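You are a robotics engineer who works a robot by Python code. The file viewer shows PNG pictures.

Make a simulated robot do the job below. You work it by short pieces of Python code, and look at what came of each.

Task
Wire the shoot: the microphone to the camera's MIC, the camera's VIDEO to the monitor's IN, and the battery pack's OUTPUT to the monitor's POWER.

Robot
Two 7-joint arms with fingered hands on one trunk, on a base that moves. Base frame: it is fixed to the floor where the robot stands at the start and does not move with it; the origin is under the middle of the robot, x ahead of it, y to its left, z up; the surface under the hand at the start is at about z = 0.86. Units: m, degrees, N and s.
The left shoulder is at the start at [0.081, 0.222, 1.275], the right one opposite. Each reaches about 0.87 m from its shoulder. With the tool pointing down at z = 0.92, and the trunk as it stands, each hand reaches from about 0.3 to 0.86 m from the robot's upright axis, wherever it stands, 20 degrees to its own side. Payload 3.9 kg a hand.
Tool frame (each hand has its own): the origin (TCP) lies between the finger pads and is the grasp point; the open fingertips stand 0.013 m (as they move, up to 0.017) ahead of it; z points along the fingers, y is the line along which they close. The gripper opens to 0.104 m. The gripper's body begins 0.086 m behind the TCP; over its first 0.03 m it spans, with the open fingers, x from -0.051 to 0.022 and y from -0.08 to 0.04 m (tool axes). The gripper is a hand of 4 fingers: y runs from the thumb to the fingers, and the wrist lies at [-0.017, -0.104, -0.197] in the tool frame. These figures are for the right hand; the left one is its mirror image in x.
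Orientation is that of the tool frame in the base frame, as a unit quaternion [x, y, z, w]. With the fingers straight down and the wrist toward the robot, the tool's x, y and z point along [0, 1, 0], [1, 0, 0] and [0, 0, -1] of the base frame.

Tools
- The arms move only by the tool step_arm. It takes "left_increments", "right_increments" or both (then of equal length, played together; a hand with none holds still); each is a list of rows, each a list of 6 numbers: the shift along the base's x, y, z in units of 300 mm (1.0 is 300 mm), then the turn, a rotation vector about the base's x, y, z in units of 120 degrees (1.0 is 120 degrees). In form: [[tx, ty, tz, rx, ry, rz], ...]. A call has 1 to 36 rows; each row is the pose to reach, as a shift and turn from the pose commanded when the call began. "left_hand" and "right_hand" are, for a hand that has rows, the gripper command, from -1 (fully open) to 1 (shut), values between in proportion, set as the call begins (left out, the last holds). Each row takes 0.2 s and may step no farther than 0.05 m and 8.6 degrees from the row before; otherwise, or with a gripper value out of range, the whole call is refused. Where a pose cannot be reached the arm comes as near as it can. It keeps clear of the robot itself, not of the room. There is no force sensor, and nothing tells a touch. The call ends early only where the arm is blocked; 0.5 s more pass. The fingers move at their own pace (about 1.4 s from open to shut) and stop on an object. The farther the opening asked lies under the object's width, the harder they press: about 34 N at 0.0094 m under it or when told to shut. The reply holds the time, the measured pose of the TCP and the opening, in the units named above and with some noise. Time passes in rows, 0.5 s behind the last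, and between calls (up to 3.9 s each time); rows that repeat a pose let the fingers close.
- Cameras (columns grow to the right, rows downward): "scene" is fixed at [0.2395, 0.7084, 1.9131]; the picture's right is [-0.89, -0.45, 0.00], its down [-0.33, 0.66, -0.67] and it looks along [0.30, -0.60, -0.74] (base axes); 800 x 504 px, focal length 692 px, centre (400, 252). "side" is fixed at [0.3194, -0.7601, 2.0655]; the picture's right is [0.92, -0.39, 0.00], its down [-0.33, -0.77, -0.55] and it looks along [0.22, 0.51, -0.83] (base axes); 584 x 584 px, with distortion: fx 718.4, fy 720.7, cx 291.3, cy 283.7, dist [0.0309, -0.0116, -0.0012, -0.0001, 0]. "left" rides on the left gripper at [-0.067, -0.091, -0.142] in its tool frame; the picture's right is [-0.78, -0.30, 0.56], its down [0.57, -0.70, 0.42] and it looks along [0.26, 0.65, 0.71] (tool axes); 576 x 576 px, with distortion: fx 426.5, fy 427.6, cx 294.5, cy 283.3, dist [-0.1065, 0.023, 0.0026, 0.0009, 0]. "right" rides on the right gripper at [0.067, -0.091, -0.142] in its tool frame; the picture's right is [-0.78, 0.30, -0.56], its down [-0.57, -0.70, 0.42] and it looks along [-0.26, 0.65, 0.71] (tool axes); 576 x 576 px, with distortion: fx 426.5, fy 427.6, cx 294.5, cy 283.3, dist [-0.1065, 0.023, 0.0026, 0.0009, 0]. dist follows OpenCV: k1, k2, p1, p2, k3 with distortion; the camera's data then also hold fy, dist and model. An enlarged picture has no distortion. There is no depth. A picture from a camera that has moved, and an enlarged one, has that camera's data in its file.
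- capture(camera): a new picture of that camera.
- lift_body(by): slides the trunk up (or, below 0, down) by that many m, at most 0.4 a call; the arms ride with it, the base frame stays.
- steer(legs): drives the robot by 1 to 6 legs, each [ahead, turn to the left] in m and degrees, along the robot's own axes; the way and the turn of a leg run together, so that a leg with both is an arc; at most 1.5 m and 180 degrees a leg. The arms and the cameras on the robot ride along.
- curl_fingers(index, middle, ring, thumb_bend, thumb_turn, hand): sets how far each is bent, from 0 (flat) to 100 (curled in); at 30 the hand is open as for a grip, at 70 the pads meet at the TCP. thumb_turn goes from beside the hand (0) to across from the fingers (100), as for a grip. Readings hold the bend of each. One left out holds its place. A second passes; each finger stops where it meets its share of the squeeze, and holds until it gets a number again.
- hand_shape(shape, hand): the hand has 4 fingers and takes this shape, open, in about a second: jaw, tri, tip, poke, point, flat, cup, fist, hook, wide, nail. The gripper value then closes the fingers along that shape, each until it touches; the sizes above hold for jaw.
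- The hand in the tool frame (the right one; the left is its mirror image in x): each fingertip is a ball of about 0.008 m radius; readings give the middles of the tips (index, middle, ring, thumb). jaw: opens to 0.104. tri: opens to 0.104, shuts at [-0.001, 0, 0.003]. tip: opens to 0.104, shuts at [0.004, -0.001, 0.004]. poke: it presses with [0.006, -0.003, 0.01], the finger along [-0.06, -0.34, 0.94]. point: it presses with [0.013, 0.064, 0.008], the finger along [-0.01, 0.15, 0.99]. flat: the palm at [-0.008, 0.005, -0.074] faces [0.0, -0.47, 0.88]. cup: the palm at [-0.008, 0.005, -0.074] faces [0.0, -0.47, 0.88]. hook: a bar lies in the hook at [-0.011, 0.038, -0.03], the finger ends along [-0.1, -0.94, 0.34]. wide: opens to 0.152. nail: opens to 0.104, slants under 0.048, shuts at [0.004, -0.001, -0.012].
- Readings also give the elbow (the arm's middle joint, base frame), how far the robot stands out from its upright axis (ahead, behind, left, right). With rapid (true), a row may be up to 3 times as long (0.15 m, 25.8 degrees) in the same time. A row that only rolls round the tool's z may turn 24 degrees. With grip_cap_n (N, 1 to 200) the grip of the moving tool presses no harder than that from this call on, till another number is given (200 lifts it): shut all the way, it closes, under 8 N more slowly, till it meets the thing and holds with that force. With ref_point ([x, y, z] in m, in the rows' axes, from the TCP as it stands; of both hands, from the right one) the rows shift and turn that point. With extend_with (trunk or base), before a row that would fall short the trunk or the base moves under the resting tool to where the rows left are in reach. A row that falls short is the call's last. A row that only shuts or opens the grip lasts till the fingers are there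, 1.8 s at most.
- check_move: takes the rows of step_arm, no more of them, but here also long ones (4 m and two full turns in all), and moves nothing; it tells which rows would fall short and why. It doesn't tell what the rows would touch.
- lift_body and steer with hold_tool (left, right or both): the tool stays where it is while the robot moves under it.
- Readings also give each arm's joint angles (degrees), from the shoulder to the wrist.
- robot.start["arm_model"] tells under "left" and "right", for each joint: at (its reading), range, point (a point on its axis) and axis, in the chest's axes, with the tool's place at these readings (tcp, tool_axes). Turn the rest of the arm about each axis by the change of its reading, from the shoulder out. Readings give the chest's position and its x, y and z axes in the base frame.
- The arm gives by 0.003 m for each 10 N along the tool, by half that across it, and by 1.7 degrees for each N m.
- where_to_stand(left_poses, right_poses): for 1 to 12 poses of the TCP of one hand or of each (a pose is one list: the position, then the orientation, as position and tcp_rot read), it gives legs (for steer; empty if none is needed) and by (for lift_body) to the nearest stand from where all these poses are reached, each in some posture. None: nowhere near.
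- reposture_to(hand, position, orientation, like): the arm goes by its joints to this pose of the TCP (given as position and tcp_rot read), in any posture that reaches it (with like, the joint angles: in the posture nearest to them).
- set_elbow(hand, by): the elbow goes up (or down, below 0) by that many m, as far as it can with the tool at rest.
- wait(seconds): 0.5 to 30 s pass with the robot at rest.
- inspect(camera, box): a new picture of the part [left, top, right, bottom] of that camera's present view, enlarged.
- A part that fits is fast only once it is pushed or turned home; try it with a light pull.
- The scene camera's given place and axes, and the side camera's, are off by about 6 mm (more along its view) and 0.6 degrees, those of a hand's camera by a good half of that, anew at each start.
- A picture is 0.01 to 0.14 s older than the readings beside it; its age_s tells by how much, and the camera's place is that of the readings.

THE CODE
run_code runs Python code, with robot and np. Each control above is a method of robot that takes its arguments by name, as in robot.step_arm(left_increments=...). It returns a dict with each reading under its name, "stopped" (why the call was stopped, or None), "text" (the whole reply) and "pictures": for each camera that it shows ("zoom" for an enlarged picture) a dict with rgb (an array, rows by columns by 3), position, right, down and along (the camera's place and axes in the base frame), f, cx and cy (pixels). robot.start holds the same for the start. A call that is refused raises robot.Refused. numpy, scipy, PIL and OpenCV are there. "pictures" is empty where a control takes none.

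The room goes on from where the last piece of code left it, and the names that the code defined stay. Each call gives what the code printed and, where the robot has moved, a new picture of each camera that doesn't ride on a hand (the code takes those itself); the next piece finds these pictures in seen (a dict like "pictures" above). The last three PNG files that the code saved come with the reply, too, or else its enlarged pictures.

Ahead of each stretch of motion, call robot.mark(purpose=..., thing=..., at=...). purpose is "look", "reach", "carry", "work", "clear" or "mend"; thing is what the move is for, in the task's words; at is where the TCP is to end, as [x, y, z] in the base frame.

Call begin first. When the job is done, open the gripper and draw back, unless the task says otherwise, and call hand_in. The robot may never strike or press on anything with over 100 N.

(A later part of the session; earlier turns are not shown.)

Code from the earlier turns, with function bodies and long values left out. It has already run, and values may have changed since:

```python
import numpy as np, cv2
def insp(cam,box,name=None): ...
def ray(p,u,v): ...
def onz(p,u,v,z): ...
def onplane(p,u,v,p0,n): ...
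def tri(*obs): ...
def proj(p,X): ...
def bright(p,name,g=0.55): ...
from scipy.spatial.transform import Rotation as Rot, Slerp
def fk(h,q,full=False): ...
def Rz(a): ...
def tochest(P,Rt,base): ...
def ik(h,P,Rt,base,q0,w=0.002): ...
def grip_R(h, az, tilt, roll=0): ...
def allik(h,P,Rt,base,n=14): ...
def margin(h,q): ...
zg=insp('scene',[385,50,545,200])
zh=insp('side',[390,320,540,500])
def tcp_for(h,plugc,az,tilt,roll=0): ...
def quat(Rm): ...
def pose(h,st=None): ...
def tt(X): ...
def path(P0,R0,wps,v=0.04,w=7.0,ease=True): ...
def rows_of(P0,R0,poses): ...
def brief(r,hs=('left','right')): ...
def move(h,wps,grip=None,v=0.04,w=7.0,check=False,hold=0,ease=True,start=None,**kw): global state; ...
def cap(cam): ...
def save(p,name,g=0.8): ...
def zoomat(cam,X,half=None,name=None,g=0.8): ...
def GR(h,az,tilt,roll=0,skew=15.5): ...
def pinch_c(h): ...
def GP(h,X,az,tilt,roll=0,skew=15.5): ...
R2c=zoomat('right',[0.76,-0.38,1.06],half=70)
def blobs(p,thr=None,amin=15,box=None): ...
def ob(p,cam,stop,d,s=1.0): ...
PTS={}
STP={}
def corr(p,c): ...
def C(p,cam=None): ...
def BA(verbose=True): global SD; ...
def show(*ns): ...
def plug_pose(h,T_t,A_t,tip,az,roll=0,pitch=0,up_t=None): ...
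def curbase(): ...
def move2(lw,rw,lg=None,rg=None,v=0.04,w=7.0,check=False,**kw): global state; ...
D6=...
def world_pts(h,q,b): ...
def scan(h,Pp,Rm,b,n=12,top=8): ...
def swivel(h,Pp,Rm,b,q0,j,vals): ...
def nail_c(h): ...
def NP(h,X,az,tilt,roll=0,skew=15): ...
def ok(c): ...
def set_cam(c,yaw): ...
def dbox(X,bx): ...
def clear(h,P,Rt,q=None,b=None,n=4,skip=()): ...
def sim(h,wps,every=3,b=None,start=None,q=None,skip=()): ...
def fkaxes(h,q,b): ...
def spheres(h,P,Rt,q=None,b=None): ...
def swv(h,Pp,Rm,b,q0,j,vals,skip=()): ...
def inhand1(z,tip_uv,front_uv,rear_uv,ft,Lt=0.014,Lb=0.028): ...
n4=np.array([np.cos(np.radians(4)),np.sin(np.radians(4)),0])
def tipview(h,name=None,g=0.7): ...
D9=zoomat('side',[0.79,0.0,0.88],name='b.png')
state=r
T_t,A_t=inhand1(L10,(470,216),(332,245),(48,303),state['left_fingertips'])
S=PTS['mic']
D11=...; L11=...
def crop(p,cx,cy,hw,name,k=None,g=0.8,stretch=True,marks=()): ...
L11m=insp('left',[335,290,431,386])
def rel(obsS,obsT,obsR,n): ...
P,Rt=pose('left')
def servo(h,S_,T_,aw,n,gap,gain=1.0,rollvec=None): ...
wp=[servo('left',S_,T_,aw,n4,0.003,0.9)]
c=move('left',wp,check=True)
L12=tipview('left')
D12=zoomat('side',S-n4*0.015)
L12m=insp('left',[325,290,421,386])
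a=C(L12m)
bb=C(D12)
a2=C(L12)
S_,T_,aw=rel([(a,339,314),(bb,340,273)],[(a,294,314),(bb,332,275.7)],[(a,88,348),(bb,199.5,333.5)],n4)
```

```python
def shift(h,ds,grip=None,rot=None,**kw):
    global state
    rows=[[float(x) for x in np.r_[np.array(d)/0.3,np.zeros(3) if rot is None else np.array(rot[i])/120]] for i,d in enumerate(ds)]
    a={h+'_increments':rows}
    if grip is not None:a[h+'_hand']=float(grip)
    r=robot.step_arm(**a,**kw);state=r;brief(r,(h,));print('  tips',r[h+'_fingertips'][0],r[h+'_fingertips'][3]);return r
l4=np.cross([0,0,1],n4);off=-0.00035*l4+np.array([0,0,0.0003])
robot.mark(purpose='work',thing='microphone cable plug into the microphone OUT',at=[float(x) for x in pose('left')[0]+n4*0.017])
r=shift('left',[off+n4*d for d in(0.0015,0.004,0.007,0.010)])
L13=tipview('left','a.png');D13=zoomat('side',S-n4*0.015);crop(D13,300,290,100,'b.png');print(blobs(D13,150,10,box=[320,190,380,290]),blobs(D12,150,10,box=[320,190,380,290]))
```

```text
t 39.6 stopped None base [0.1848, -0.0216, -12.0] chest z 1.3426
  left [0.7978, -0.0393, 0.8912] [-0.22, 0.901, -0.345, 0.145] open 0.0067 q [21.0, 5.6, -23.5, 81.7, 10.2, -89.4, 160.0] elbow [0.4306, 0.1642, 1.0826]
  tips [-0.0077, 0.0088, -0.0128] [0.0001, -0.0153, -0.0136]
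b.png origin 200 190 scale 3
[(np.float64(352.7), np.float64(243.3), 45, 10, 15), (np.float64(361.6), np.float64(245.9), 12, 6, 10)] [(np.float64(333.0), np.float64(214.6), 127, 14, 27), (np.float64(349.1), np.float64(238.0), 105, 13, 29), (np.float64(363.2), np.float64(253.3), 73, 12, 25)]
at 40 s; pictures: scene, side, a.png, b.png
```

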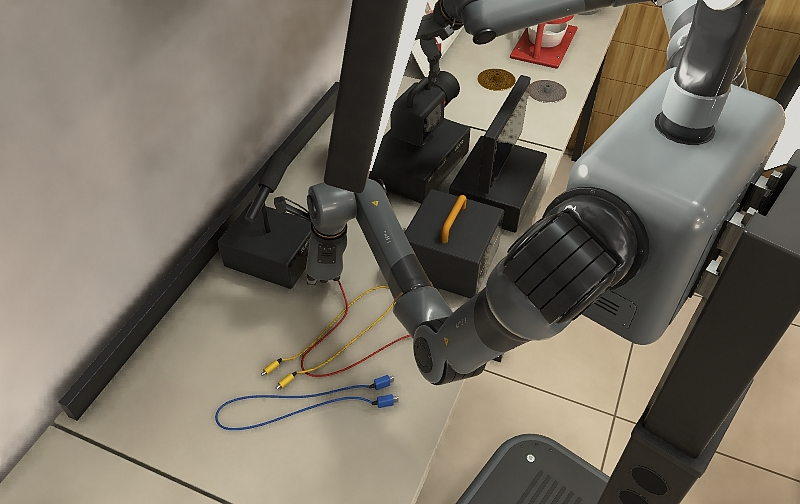

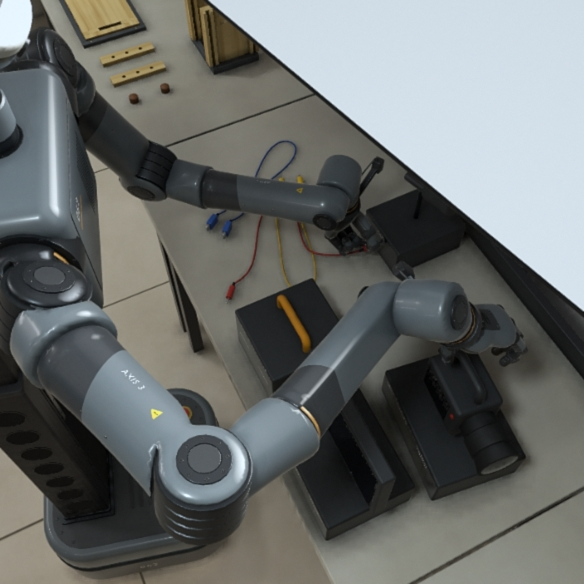

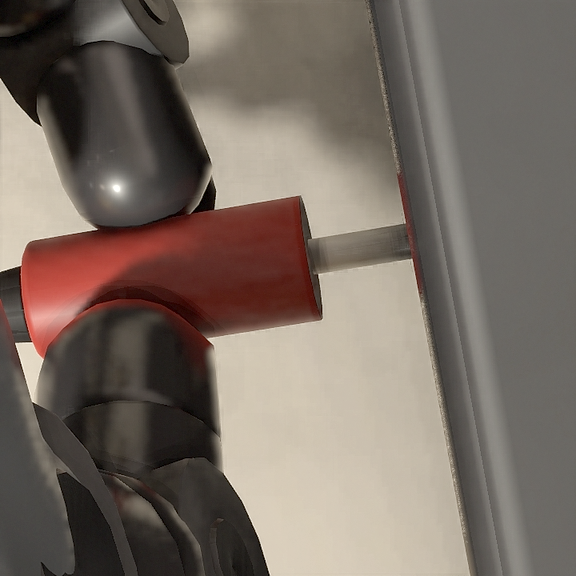

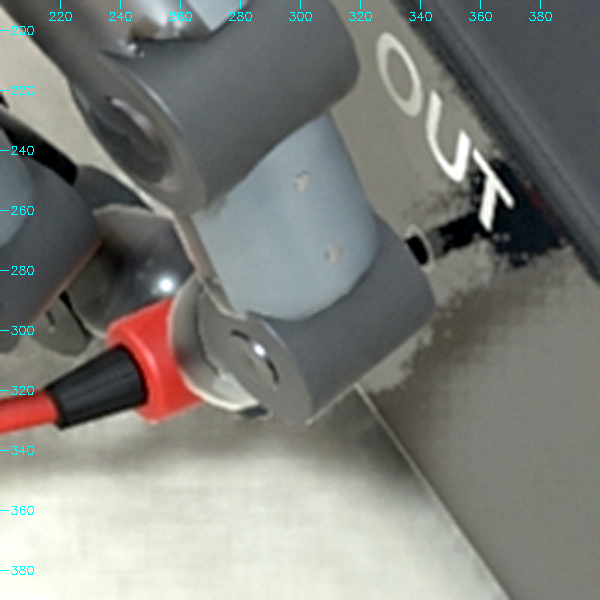

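```python
r=shift('left',[n4*d for d in(0.0,0.002,0.005,0.008,0.011)],grip=1,grip_cap_n=20)
L14=tipview('left','a.png');D14=zoomat('side',S-n4*0.015);crop(D14,300,290,100,'b.png');print(blobs(D14,120,10,box=[320,190,380,290]))
S14=zoomat('scene',S-n4*0.015,name='c.png',g=0.6)
```

```text
t 40.9 stopped None base [0.1847, -0.0216, -12.0] chest z 1.3421
  left [0.805, -0.0381, 0.8905] [-0.22, 0.902, -0.344, 0.142] open 0.0037 q [22.6, 5.5, -22.9, 79.5, 10.8, -88.9, 159.6] elbow [0.4412, 0.1586, 1.0885]
  tips [-0.0081, 0.0081, -0.0121] [0.0024, -0.0118, -0.0139]
b.png origin 200 190 scale 3
[(np.float64(362.9), np.float64(254.5), 46, 9, 23)]
at 41 s; pictures: scene, side, a.png, b.png, c.png
```

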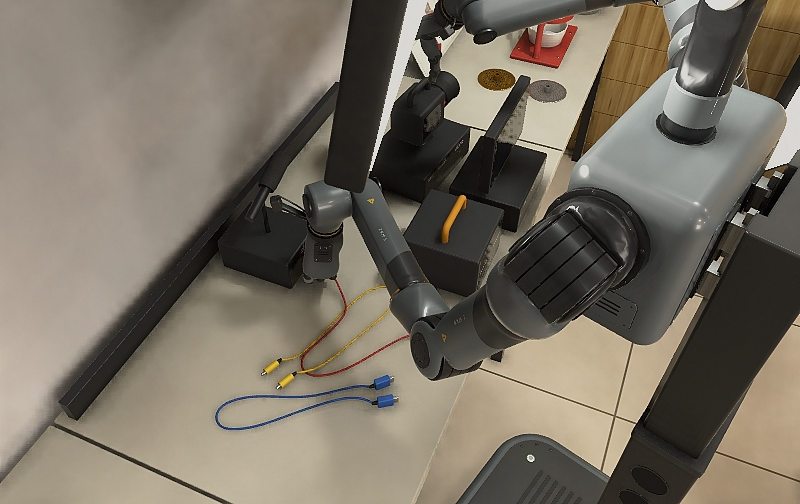

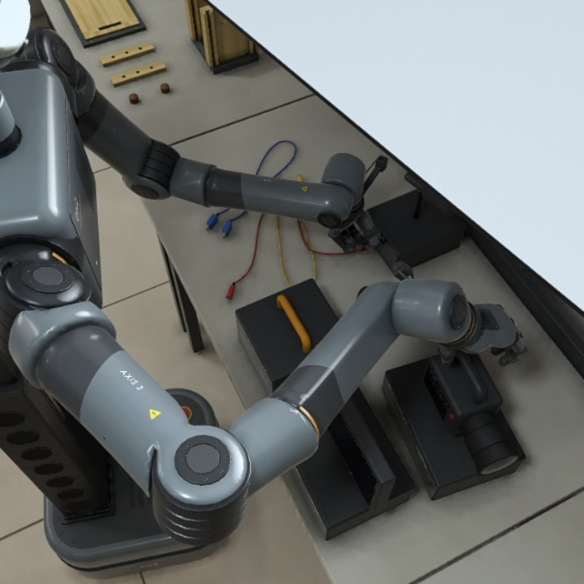

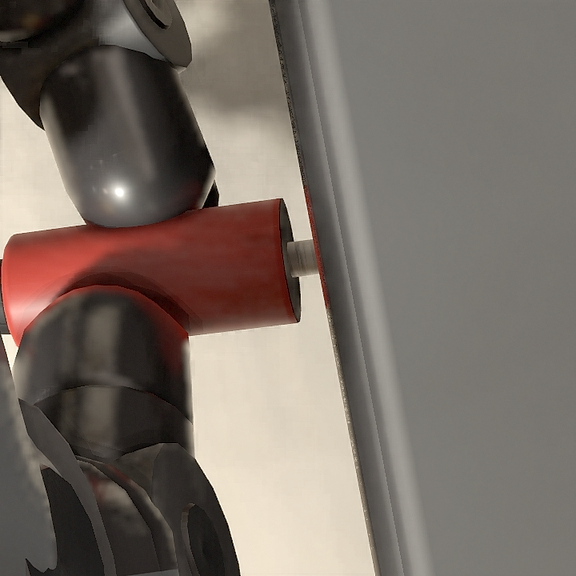

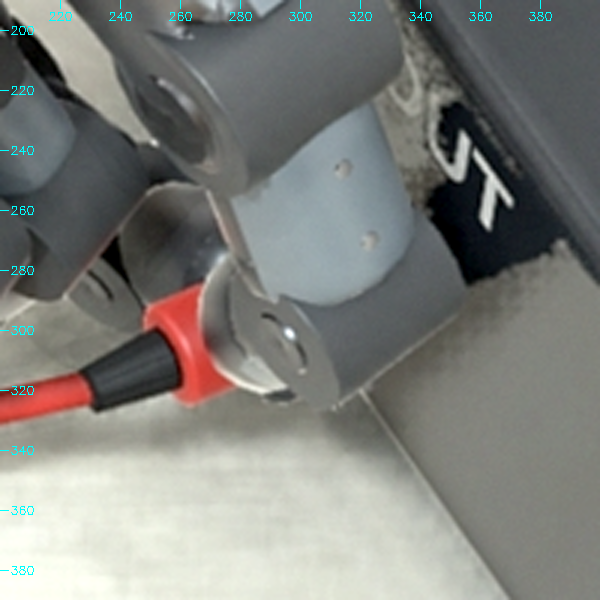

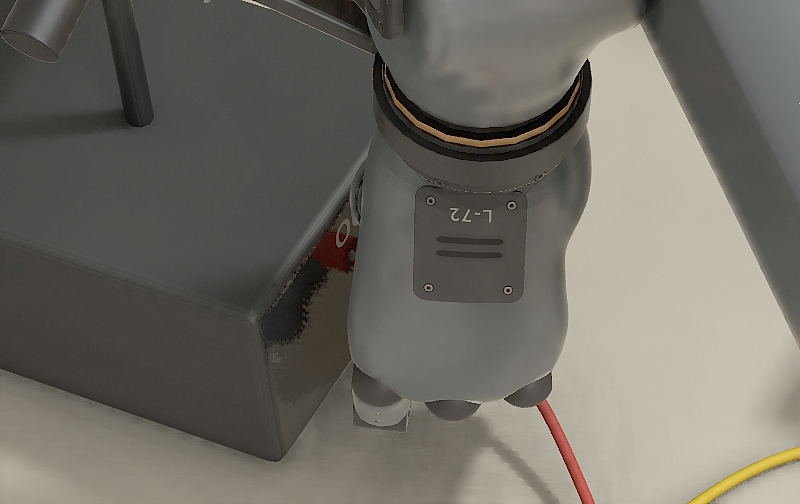

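```python
r=shift('left',[n4*d for d in(0.001,0.003,0.005,0.007)],grip=1,grip_cap_n=32)
L15=tipview('left','a.png');D15=zoomat('side',S-n4*0.015);crop(D15,300,290,100,'b.png');print(blobs(D15,120,10,box=[320,190,380,290]))
```

```text
t 42.1 stopped None base [0.1847, -0.0216, -12.0] chest z 1.342
  left [0.8081, -0.0382, 0.8908] [-0.221, 0.902, -0.342, 0.141] open 0.0031 q [23.5, 5.5, -22.6, 78.0, 11.2, -88.6, 159.4] elbow [0.4427, 0.1606, 1.087]
  tips [-0.0084, 0.0075, -0.0133] [0.0043, -0.0113, -0.0145]
b.png origin 200 190 scale 3
[]
at 42 s; pictures: scene, side, a.png, b.png
```

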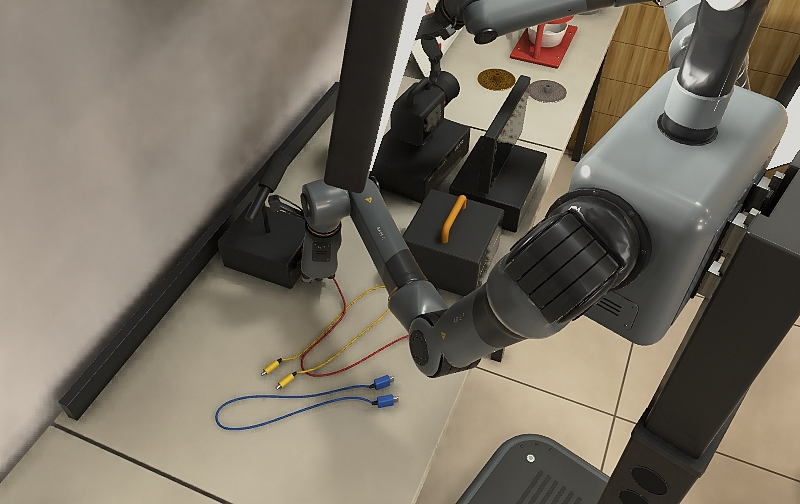

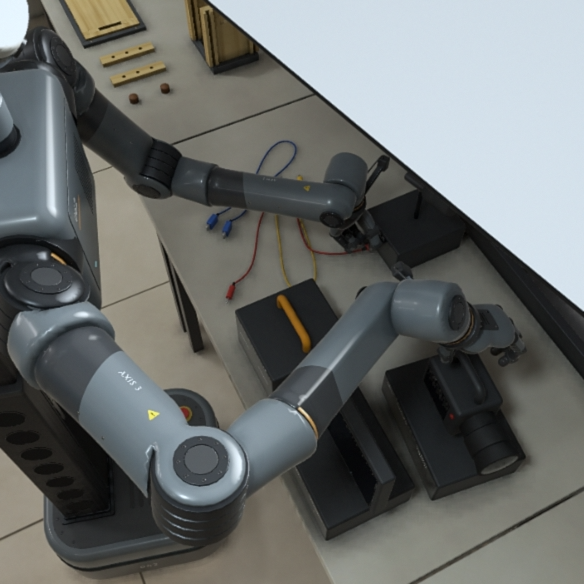

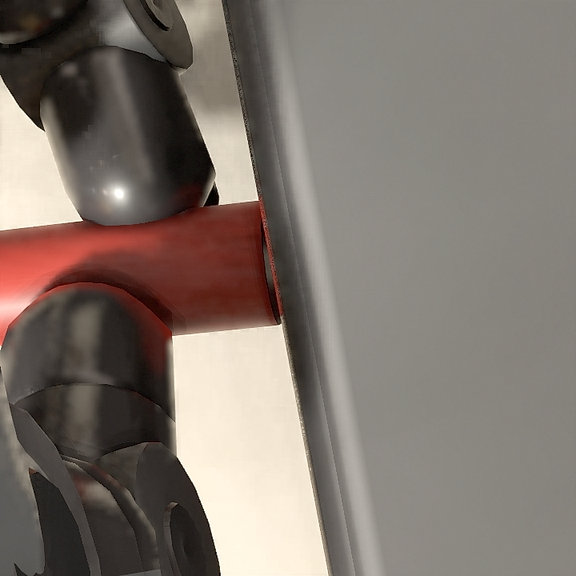

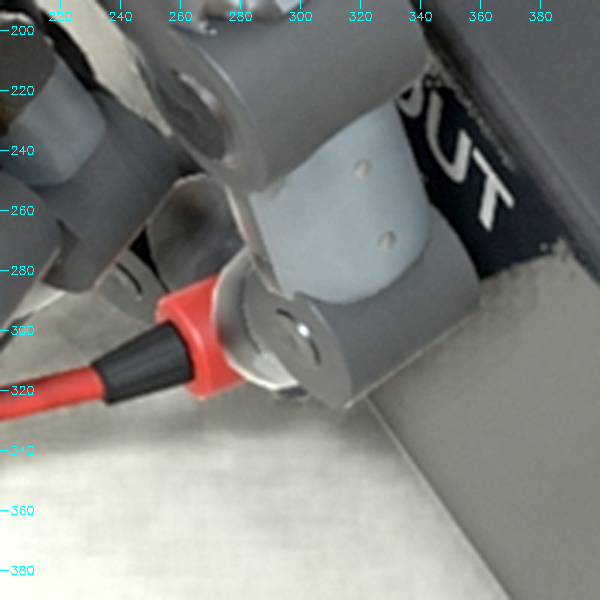

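```python
r=shift('left',[n4*d for d in(-0.004,-0.008)],grip_cap_n=10,grip=1)
L16a=tipview('left','a.png')
r=shift('left',[n4*d for d in(0,0,-0.003,-0.008,-0.013)],grip=0.62)
L16=tipview('left','b.png');D16=zoomat('side',S-n4*0.015);crop(D16,300,290,100,'c.png')
```

```text
t 43.0 stopped None base [0.185, -0.0217, -12.0] chest z 1.3429
  left [0.807, -0.037, 0.8919] [-0.221, 0.901, -0.344, 0.144] open 0.0028 q [22.7, 5.4, -22.7, 79.3, 10.6, -88.9, 159.5] elbow [0.436, 0.161, 1.0876]
  tips [-0.008, 0.0072, -0.0109] [0.002, -0.0118, -0.0134]
t 45.3 stopped None base [0.1848, -0.0216, -12.0] chest z 1.3425
  left [0.7951, -0.0403, 0.892] [-0.219, 0.901, -0.345, 0.146] open 0.0208 q [20.8, 6.0, -24.2, 82.4, 10.5, -89.6, 160.7] elbow [0.4319, 0.1669, 1.0792]
  tips [-0.0095, 0.0171, -0.0118] [0.0, -0.0201, -0.0144]
c.png origin 200 190 scale 3
at 45 s; pictures: scene, side, a.png, b.png, c.png
```

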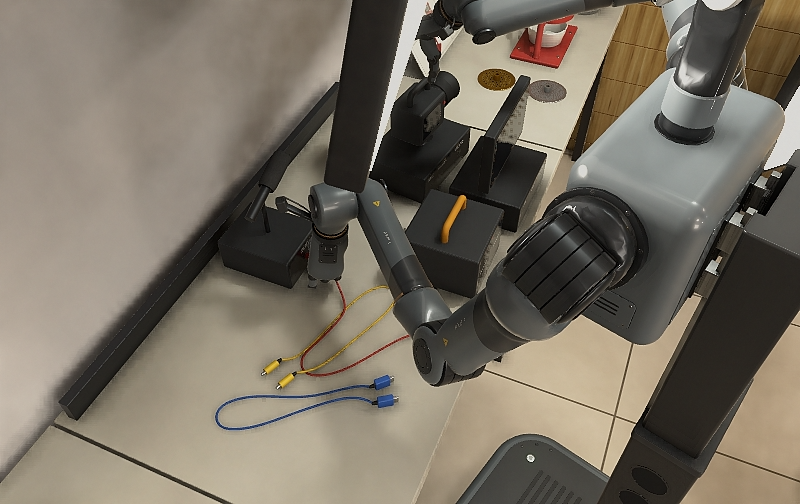

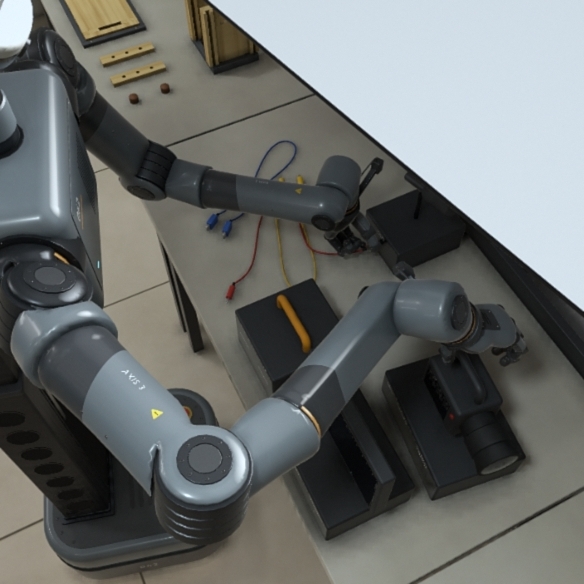

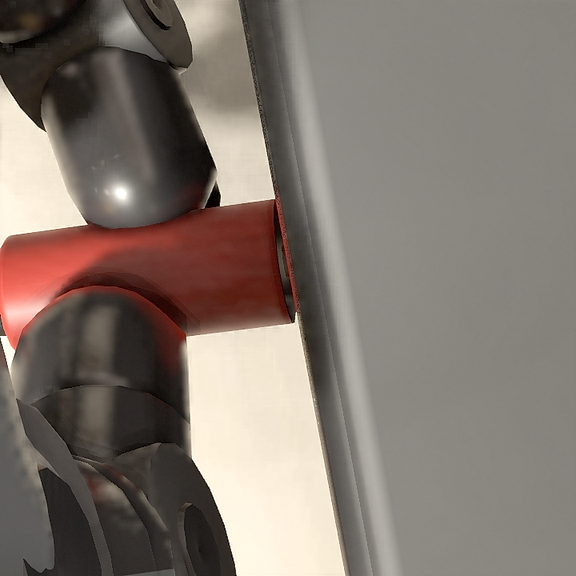

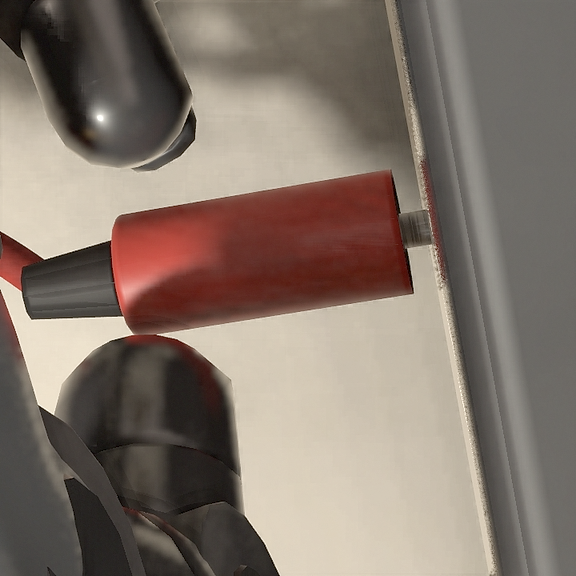

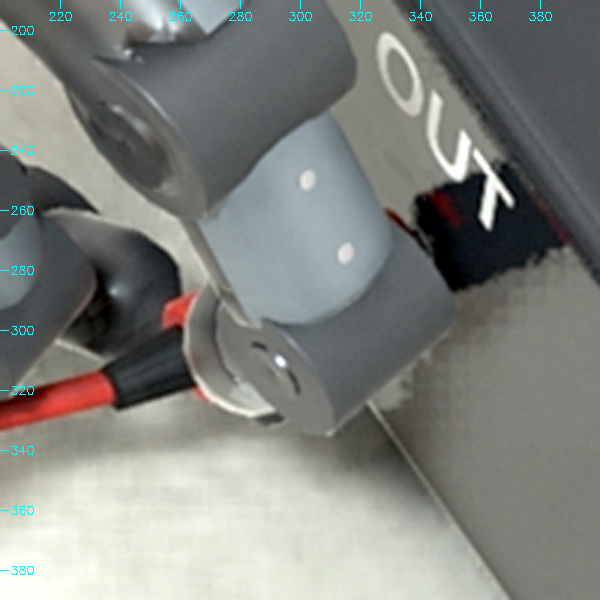

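```python
P,Rt=pose('left');q_=C(L16)
# plug axis: through the jack along n4; rear face found on it from the hand view
def online(p,u,v,X0,n):
    o,d=ray(p,u,v);w=X0-o;A=np.c_[d,-n];t=np.linalg.lstsq(A,w,rcond=None)[0];return t[1],o+d*t[0]
S=np.array([0.8230,-0.0322,0.9003])
for nm,uv in(('front',(405,231)),('rear',(120,275)),('end',(26,292))): print(nm,online(q_,*uv,S,n4))
ti=np.array([-0.008,0.0075,-0.012]);tt_=np.array([0,-0.0115,-0.0135]);cc=(ti+tt_)/2;cl=(ti-tt_)/np.linalg.norm(ti-tt_)
At=Rt.T@n4;print('axis in tool',At,'index lead mm',(ti-tt_)@At*1e3)
def push_R(h,Rt,n,cl,lead_deg,dtilt):
    cw=Rt@cl;k=np.cross(n,cw);k/=np.linalg.norm(k);ang=np.arcsin(cw@n)-np.radians(lead_deg)
    R1=Rot.from_rotvec(k*ang).as_matrix()@Rt;cw=R1@cl
    sgn=np.sign(np.cross(cw,R1[:,2])@n)
    return Rot.from_rotvec(cw*np.radians(dtilt)*sgn).as_matrix()@R1
b=curbase();q=state['left_joint angles']
Xr=online(q_,120,275,S,n4)[1]
for ld,dt in((0,0),(0,-8),(-3,-8),(0,-14)):
    R1=push_R('left',Rt,n4,cl,ld,dt);p1=Xr-n4*0.002-R1@cc;qq,e=ik('left',p1,R1,b,q);print(ld,dt,R1.T@n4,np.round(qq),round(e,4),clear('left',p1,R1,qq,b,3))
```

```text
front (np.float64(-0.0021756690186992373), array([ 0.8209, -0.0327,  0.9004]))
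rear (np.float64(-0.030369445627322387), array([ 0.7927, -0.0343,  0.9003]))
end (np.float64(-0.03999141277200251), array([ 0.7831, -0.0351,  0.9003]))
axis in tool [-0.8939 -0.2467  0.3742] index lead mm 3.025580325677626
0 0 [-0.8464 -0.3854  0.3676] [ 23.   4. -22.  79.  12. -94. 166.] 0.0 [(0.019, 'idxpip', 'table'), (0.021, 'thumb', 'mic'), (0.025, 'ringpip', 'table')]
0 -8 [-0.8891 -0.3929  0.235 ] [ 27.   4. -20.  75.  18. -98. 160.] 0.0 [(0.016, 'thumb', 'mic'), (0.02, 'idxpip', 'table'), (0.023, 'hcam', 'boom1')]
-3 -8 [-0.8676 -0.4405  0.2309] [ 28.   4. -19.  74.  18. -99. 161.] 0.0 [(0.014, 'thumb', 'mic'), (0.02, 'hcam', 'boom1'), (0.021, 'idxpip', 'table')]
0 -14 [-0.9097 -0.3935  0.1324] [  30.    5.  -19.   71.   22. -101.  155.] 0.0 [(0.007, 'hcam', 'boom1'), (0.013, 'thumb', 'mic'), (0.021, 'idxpip', 'table')]
at 45 s; pictures: none, as the robot has not moved
```

```python
R1=push_R('left',Rt,n4,cl,-1,-6);p1=Xr-n4*0.009-R1@cc+np.array([0,0,0.0005])
c=move('left',[(p1,R1)],check=True);assert ok(c)
robot.mark(purpose='work',thing='press the microphone cable plug home',at=[float(x) for x in p1+n4*0.01])
r=move('left',[(p1,R1)],v=0.005,w=4)
r=shift('left',[n4*d for d in(0,0,0,0.001,0.003,0.006,0.009)],grip=0.88,grip_cap_n=5)
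L17=tipview('left','a.png');D17=zoomat('side',S-n4*0.015);crop(D17,300,290,100,'b.png')
```

```text
3 rows: every row is in reach
left fingertips at the last pose, as now bent (base frame): [[0.78, -0.019, 0.888], [0.762, -0.025, 0.928], [0.746, -0.033, 0.938], [0.788, -0.046, 0.912]]
t 46.4 stopped None base [0.1848, -0.0216, -12.0] chest z 1.3425
  left [0.7828, -0.0418, 0.8898] [-0.276, 0.903, -0.322, 0.069] open 0.0207 q [25.4, 3.3, -19.9, 77.3, 15.8, -98.4, 161.8] elbow [0.4468, 0.1459, 1.0909]
t 48.9 stopped None base [0.1848, -0.0216, -12.0] chest z 1.3426
  left [0.7909, -0.0415, 0.8901] [-0.276, 0.904, -0.32, 0.07] open 0.0066 q [27.0, 3.5, -19.5, 75.0, 16.3, -97.6, 161.3] elbow [0.4517, 0.1442, 1.0965]
  tips [-0.0083, 0.0103, -0.0118] [0.0006, -0.0106, -0.0131]
b.png origin 200 190 scale 3
at 49 s; pictures: scene, side, a.png, b.png
```

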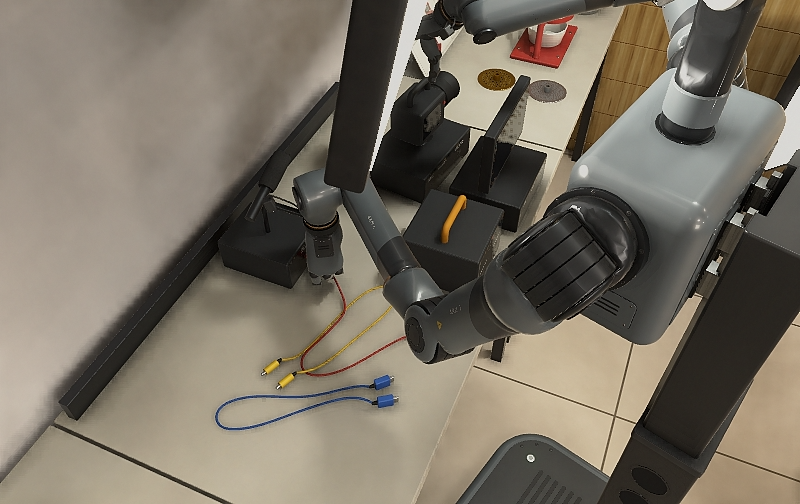

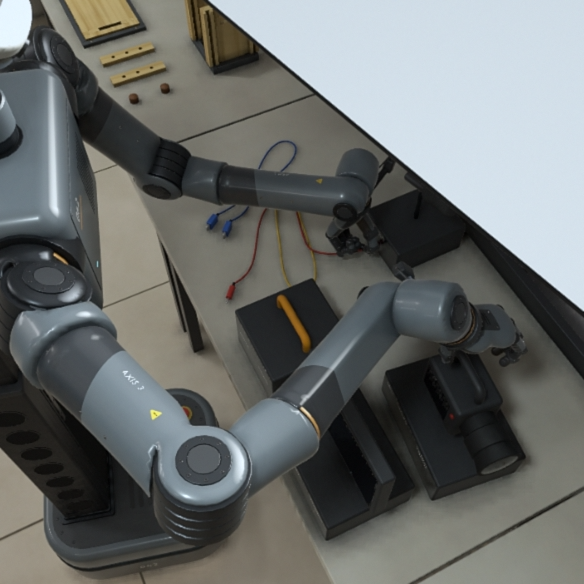

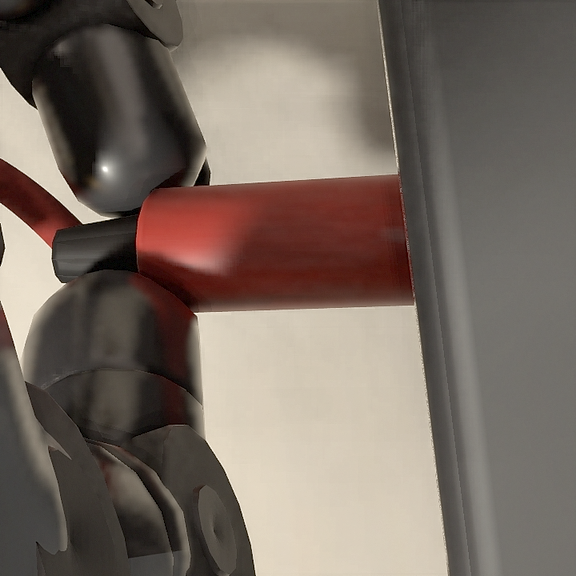

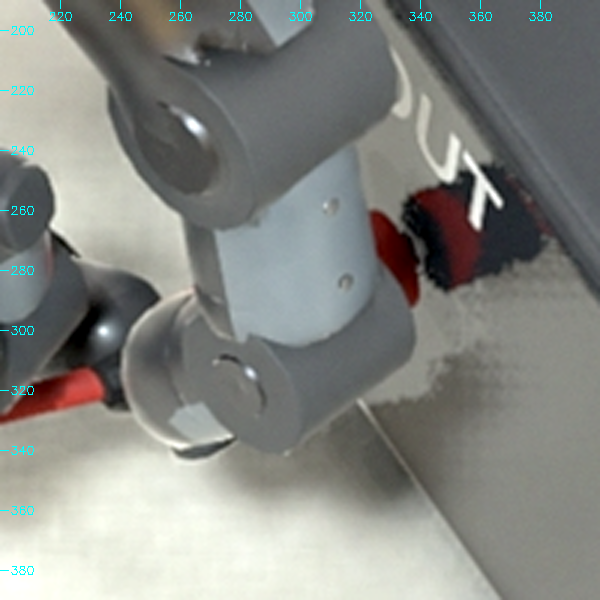

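```python
r=shift('left',[n4*d for d in(0.002,0.004,0.006,0.006)],grip=0.92,grip_cap_n=20)
L18=tipview('left','a.png');D18=zoomat('side',S-n4*0.015);crop(D18,300,290,100,'b.png')
```

```text
t 50.2 stopped None base [0.1848, -0.0216, -12.0] chest z 1.3414
  left [0.7938, -0.0408, 0.8895] [-0.277, 0.903, -0.32, 0.069] open 0.0067 q [27.8, 3.5, -19.3, 73.6, 16.6, -97.1, 161.2] elbow [0.4562, 0.1444, 1.0994]
  tips [-0.0083, 0.0103, -0.0118] [0.0017, -0.0102, -0.0147]
b.png origin 200 190 scale 3
at 50 s; pictures: scene, side, a.png, b.png
```

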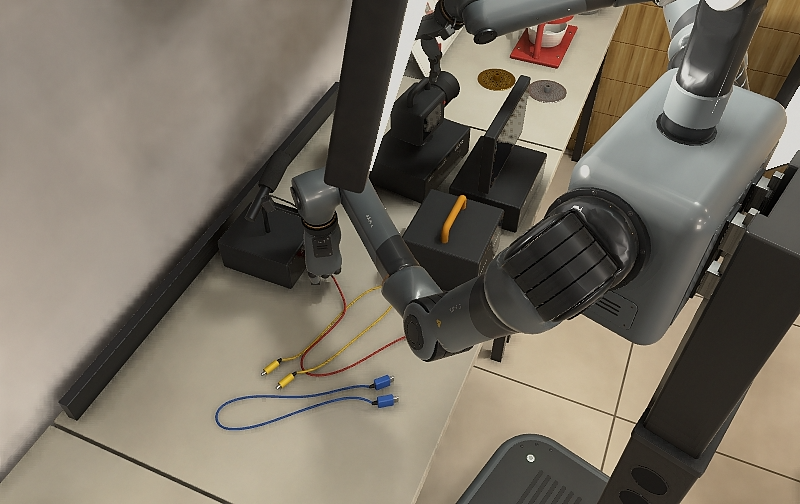

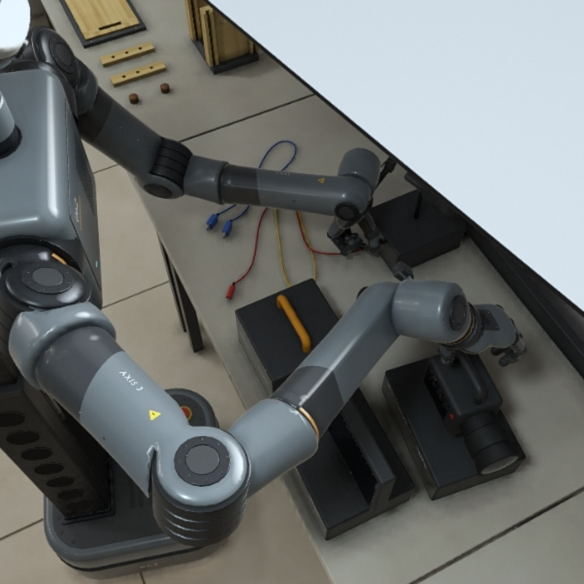

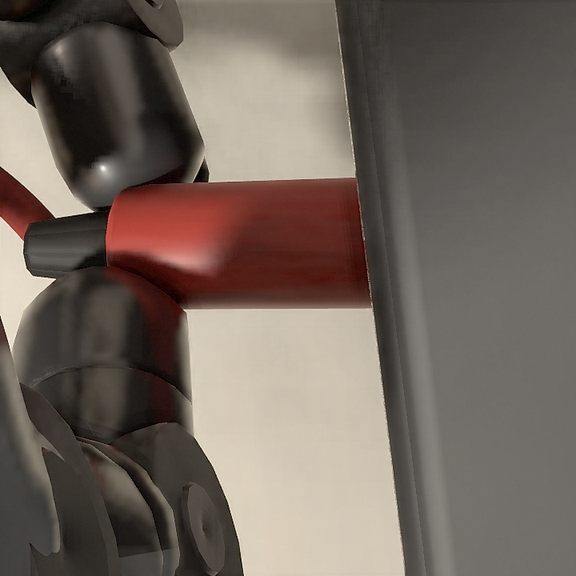

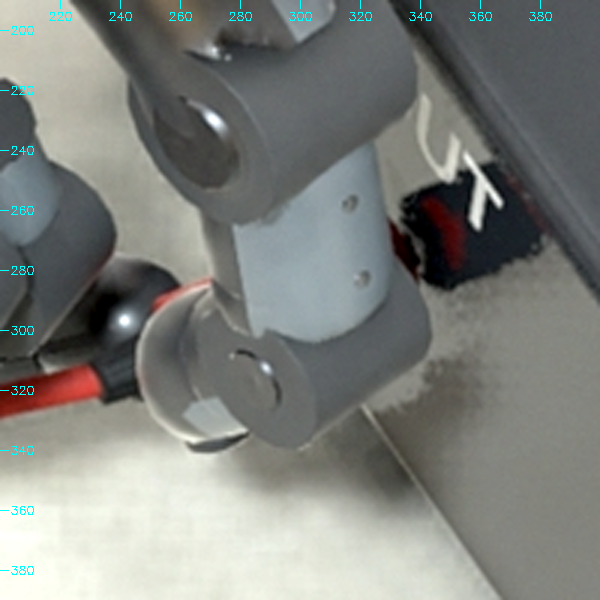

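```python
up=np.array([0,0,1.])
r=shift('left',[n4*0.003,n4*0.005+l4*0.001,n4*0.006+up*0.001,n4*0.006-l4*0.001,n4*0.007-up*0.001,n4*0.007],grip=1,grip_cap_n=34)
L19=tipview('left','a.png');D19=zoomat('side',S-n4*0.015);crop(D19,300,290,100,'b.png')
```

```text
t 51.6 stopped None base [0.1848, -0.0216, -12.0] chest z 1.3413
  left [0.7972, -0.0407, 0.8901] [-0.282, 0.901, -0.322, 0.068] open 0.0034 q [28.7, 3.5, -18.7, 72.0, 17.2, -96.6, 161.1] elbow [0.4621, 0.1422, 1.1018]
  tips [-0.0081, 0.0078, -0.0128] [0.005, -0.0064, -0.0163]
b.png origin 200 190 scale 3
at 52 s; pictures: scene, side, a.png, b.png
```

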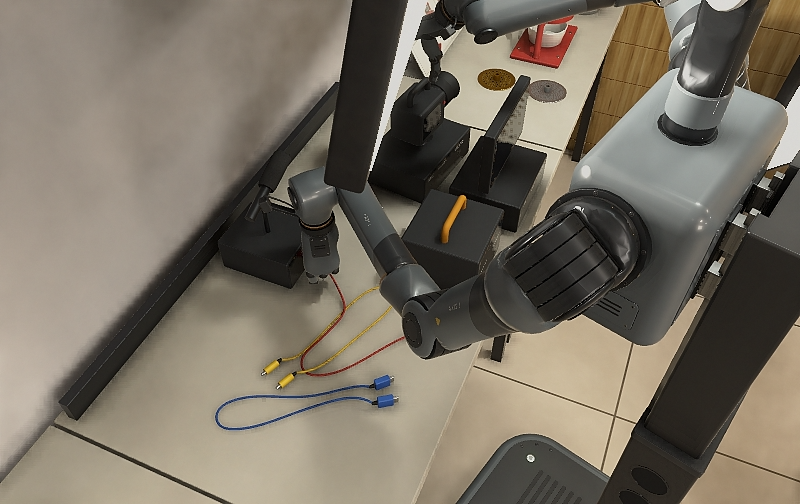

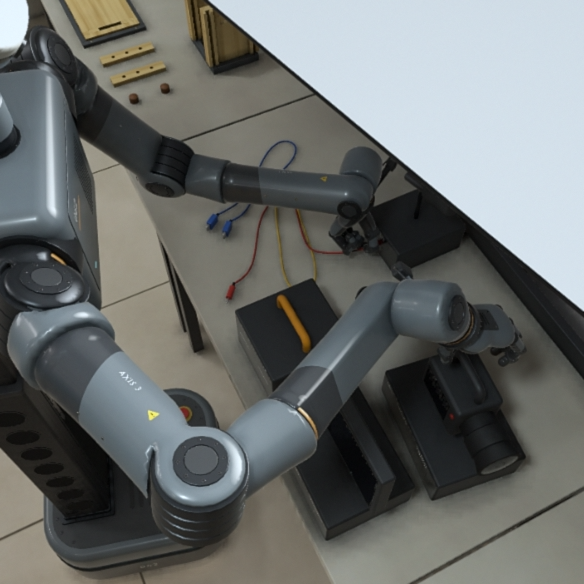

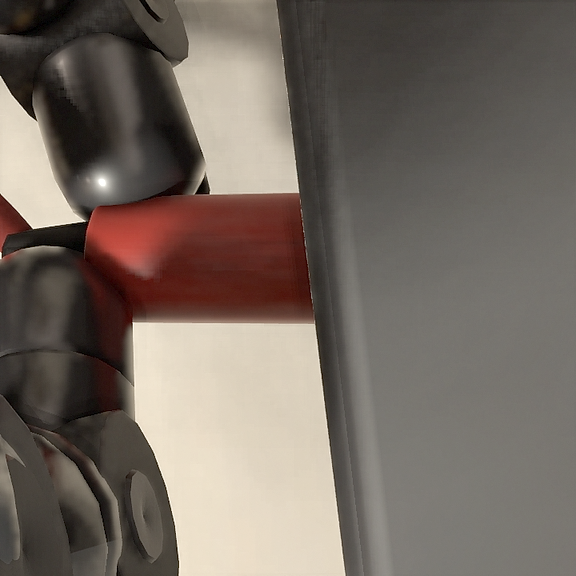

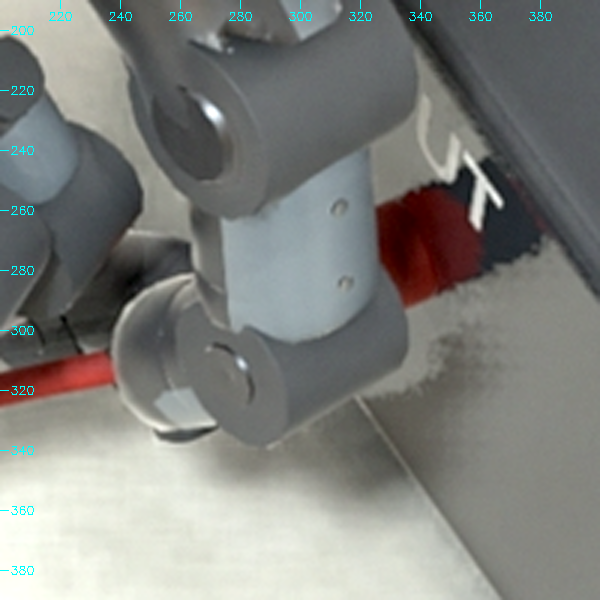

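```python
robot.mark(purpose='work',thing='light pull on the microphone cable plug',at=[float(x) for x in pose('left')[0]-n4*0.005])
r=shift('left',[-n4*d for d in(0.004,0.008,0.012,0.014)],grip=1,grip_cap_n=5)
L20a=tipview('left','a.png')
robot.mark(purpose='clear',thing='microphone cable plug',at=[float(x) for x in pose('left')[0]-n4*0.03+[0,0,0.04]])
P,Rt=pose('left');uz=-Rt[:,2]
r=shift('left',[0*n4,0*n4,uz*0.004-n4*0.002,uz*0.014-n4*0.008,uz*0.028-n4*0.018,uz*0.036-n4*0.026],grip=0.55)
L20=zoomat('left',S-n4*0.012,half=60,name='b.png');D20=zoomat('side',S-n4*0.015);crop(D20,300,290,100,'c.png')
```

```text
t 52.8 stopped None base [0.1849, -0.0217, -12.0] chest z 1.3429
  left [0.7913, -0.0422, 0.8882] [-0.278, 0.902, -0.323, 0.068] open 0.0029 q [26.9, 3.1, -19.0, 74.7, 16.1, -97.3, 161.3] elbow [0.4538, 0.1433, 1.0957]
  tips [-0.0075, 0.0077, -0.0119] [0.0013, -0.0094, -0.0142]
t 55.1 stopped None base [0.1848, -0.0216, -12.0] chest z 1.3426
  left [0.7543, -0.0232, 0.9176] [-0.278, 0.902, -0.323, 0.068] open 0.0236 q [19.2, 4.2, -19.4, 89.9, 14.6, -105.0, 162.2] elbow [0.4205, 0.1645, 1.0763]
  tips [-0.0089, 0.0189, -0.0103] [-0.0002, -0.0202, -0.0131]
c.png origin 200 190 scale 3
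at 55 s; pictures: scene, side, a.png, b.png, c.png
```

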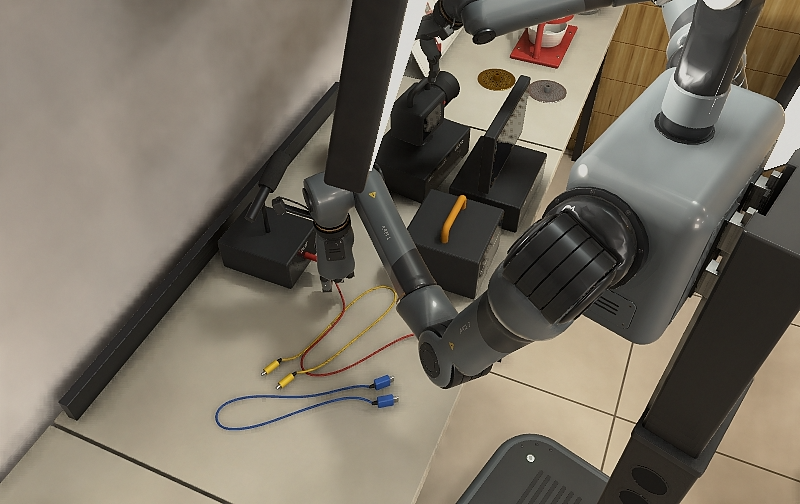

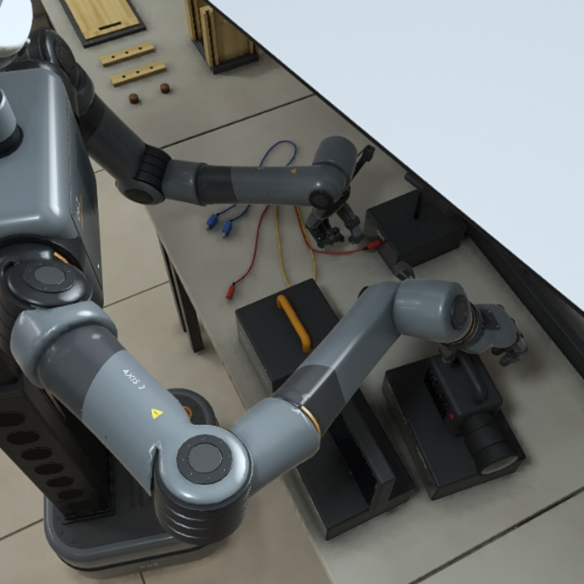

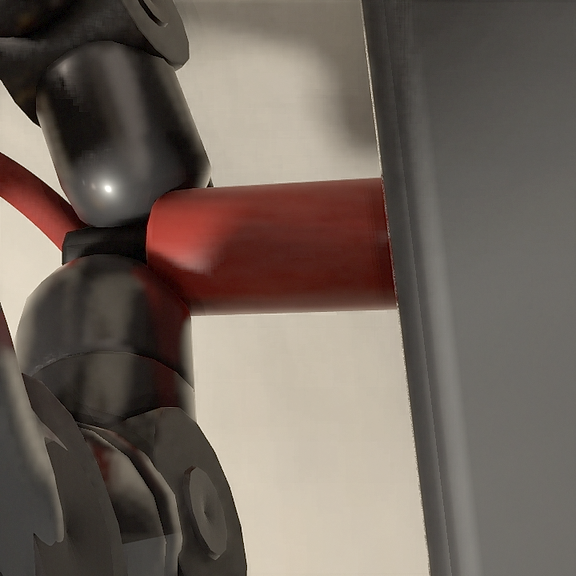

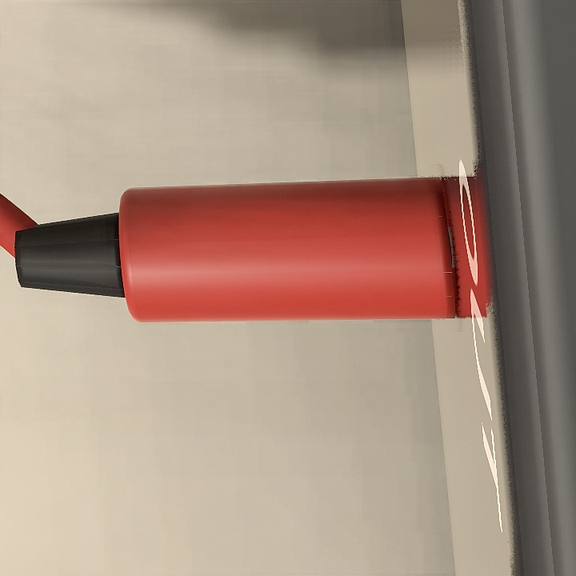

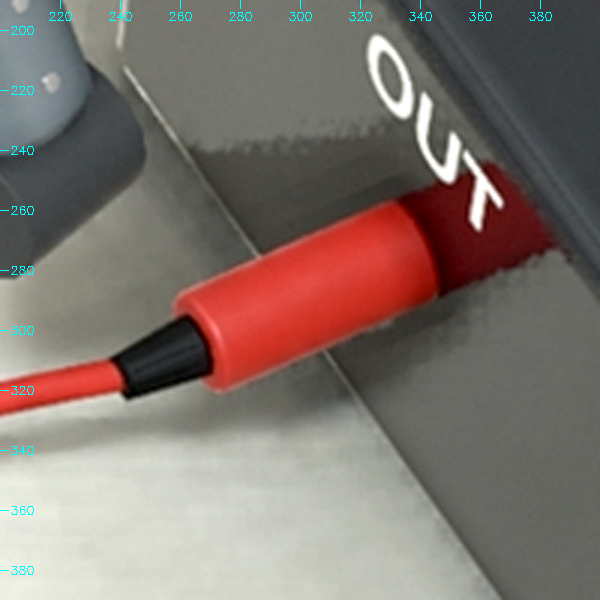

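```python
for D in(D6,D9,D12,D20):
    u=proj(C(D),PTS['mO']);bl=blobs(D,140,20,box=[int(u[0])-14,int(u[1])-17,int(u[0])+11,int(u[1])+15]);print(u,[(x[0]-u[0],x[1]-u[1],x[2]) for x in bl])
R7=cap('right');R7['cam']='right'
R7h=zoomat('right',[0.764,-0.40,1.07],half=80,name='a.png',g=0.6)
D7h=zoomat('side',[0.764,-0.42,1.07],name='b.png',g=0.6)
S7h=zoomat('scene',[0.764,-0.42,1.07],name='c.png',g=0.6)
print(tri((C(R2c),297,265),(C(zg),215,186),(C(zh),265,124)),tri((C(zg),274,126),(C(zh),335,260)),tri((C(R2c),440,243),(C(zg),226,141),(C(zh),288,118)))
```

```text
[369.661  202.9399] [(np.float64(-0.46098603483721945), np.float64(0.2600621775033005), 168)]
[425.143 233.445] [(np.float64(-0.3429970113816694), np.float64(0.15503359329770205), 150)]
[333.5092 214.7782] [(np.float64(-0.40919923271377456), np.float64(0.2217616253748247), 142)]
[330.1791 215.5903] [(np.float64(-0.17909633904542943), np.float64(0.10966008311868336), 150)]
(array([ 0.7636, -0.3811,  1.0568]), [0.0016, 0.0016, 0.0005]) (array([ 0.7572, -0.4555,  1.0565]), [0.0006, 0.0006]) (array([ 0.7626, -0.3925,  1.0833]), [0.0009, 0.002, 0.0011])
at 55 s; pictures: a.png, b.png, c.png
```

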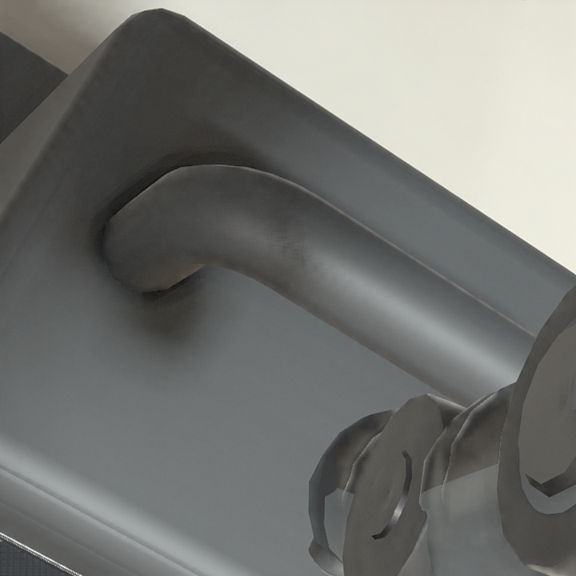

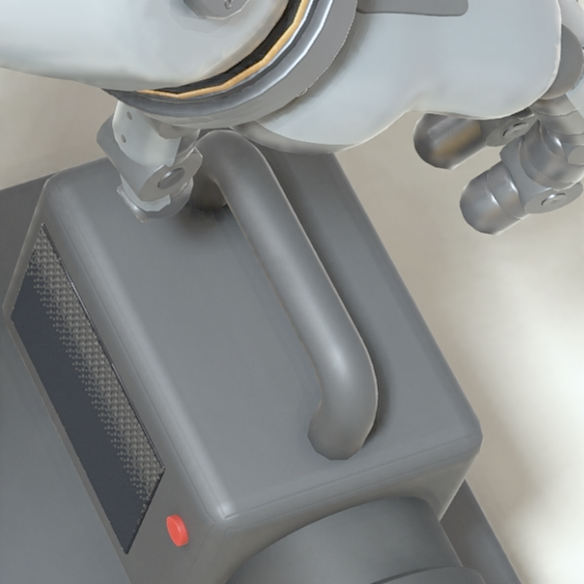

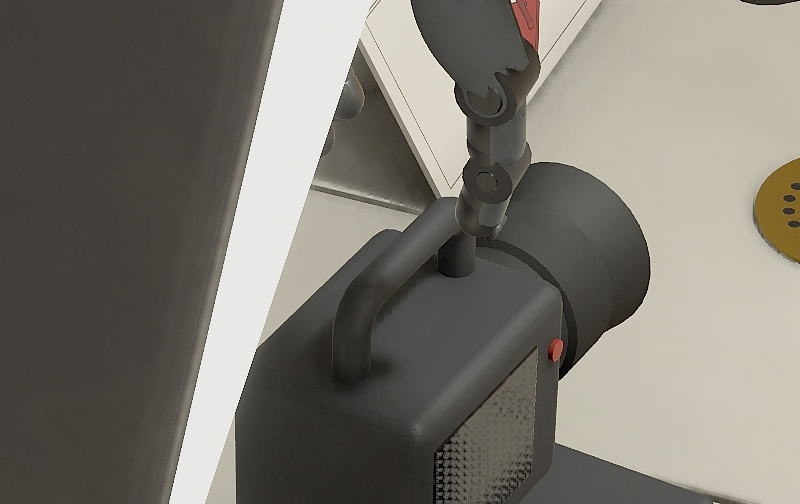

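```python
Hc=np.array([0.7605,-0.418,1.080]);Rh=grip_R('right',85.3,0)
wp=[(Hc+Rh[:,0]*0.009,Rh)]
c=move('right',wp,check=True);assert ok(c)
robot.mark(purpose='reach',thing='camera (by its handle, to get at its sockets)',at=[float(x) for x in wp[-1][0]])
r=move('right',wp,v=0.015,grip=0.2)
r=robot.step_arm(right_increments=[[0]*6],right_hand=1,grip_cap_n=200);state=r;brief(r,('right',));print(r['right_fingertips'])
Dc0=insp('side',[380,360,530,510]);Dc0['cam']='side'
robot.mark(purpose='carry',thing='camera',at=[0.80,-0.39,1.085])
r=shift('right',[[0,0,0.002],[0,0,0.005],[0,0,0.008]]);print(r['right_fingertips'])
Dc1=insp('side',[380,360,530,510]);Dc1['cam']='side';bright(Dc0,'a.png',0.6);bright(Dc1,'b.png',0.6)
```

```text
2 rows: every row is in reach
right fingertips at the last pose, as now bent (base frame): [[0.798, -0.403, 1.076], [0.796, -0.424, 1.076], [0.795, -0.446, 1.08], [0.724, -0.407, 1.078]]
t 56.6 stopped None base [0.1848, -0.0216, -12.0] chest z 1.3426
  right [0.761, -0.4101, 1.0799] [0.734, 0.679, 0.001, 0.001] open 0.0398 q [64.1, 76.2, -77.7, 106.1, 56.6, -44.6, 52.9] elbow [0.3312, -0.5227, 1.3566]
t 58.4 stopped None base [0.1848, -0.0216, -12.0] chest z 1.3419
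  right [0.7611, -0.4091, 1.079] [0.733, 0.68, 0.0, 0.0] open 0.0055 q [64.0, 76.2, -77.8, 106.0, 56.5, -44.6, 52.9] elbow [0.3315, -0.524, 1.3576]
[[0.0082, 0.0112, 0.0038], [-0.0113, 0.0119, 0.004], [-0.0308, 0.0129, -0.0003], [-0.0009, -0.0102, 0.0029]]
t 59.4 stopped None base [0.1848, -0.0216, -12.0] chest z 1.3422
  right [0.7609, -0.4089, 1.0792] [0.735, 0.678, -0.003, -0.003] open 0.0034 q [64.2, 76.3, -77.6, 106.4, 56.8, -45.3, 53.1] elbow [0.329, -0.5216, 1.3559]
  tips [0.0082, 0.0112, 0.0038] [-0.0009, -0.0102, 0.0029]
[[0.0082, 0.0112, 0.0038], [-0.0113, 0.0119, 0.004], [-0.0308, 0.0129, -0.0003], [-0.0009, -0.0102, 0.0029]]
at 59 s; pictures: scene, side, a.png, b.png
```

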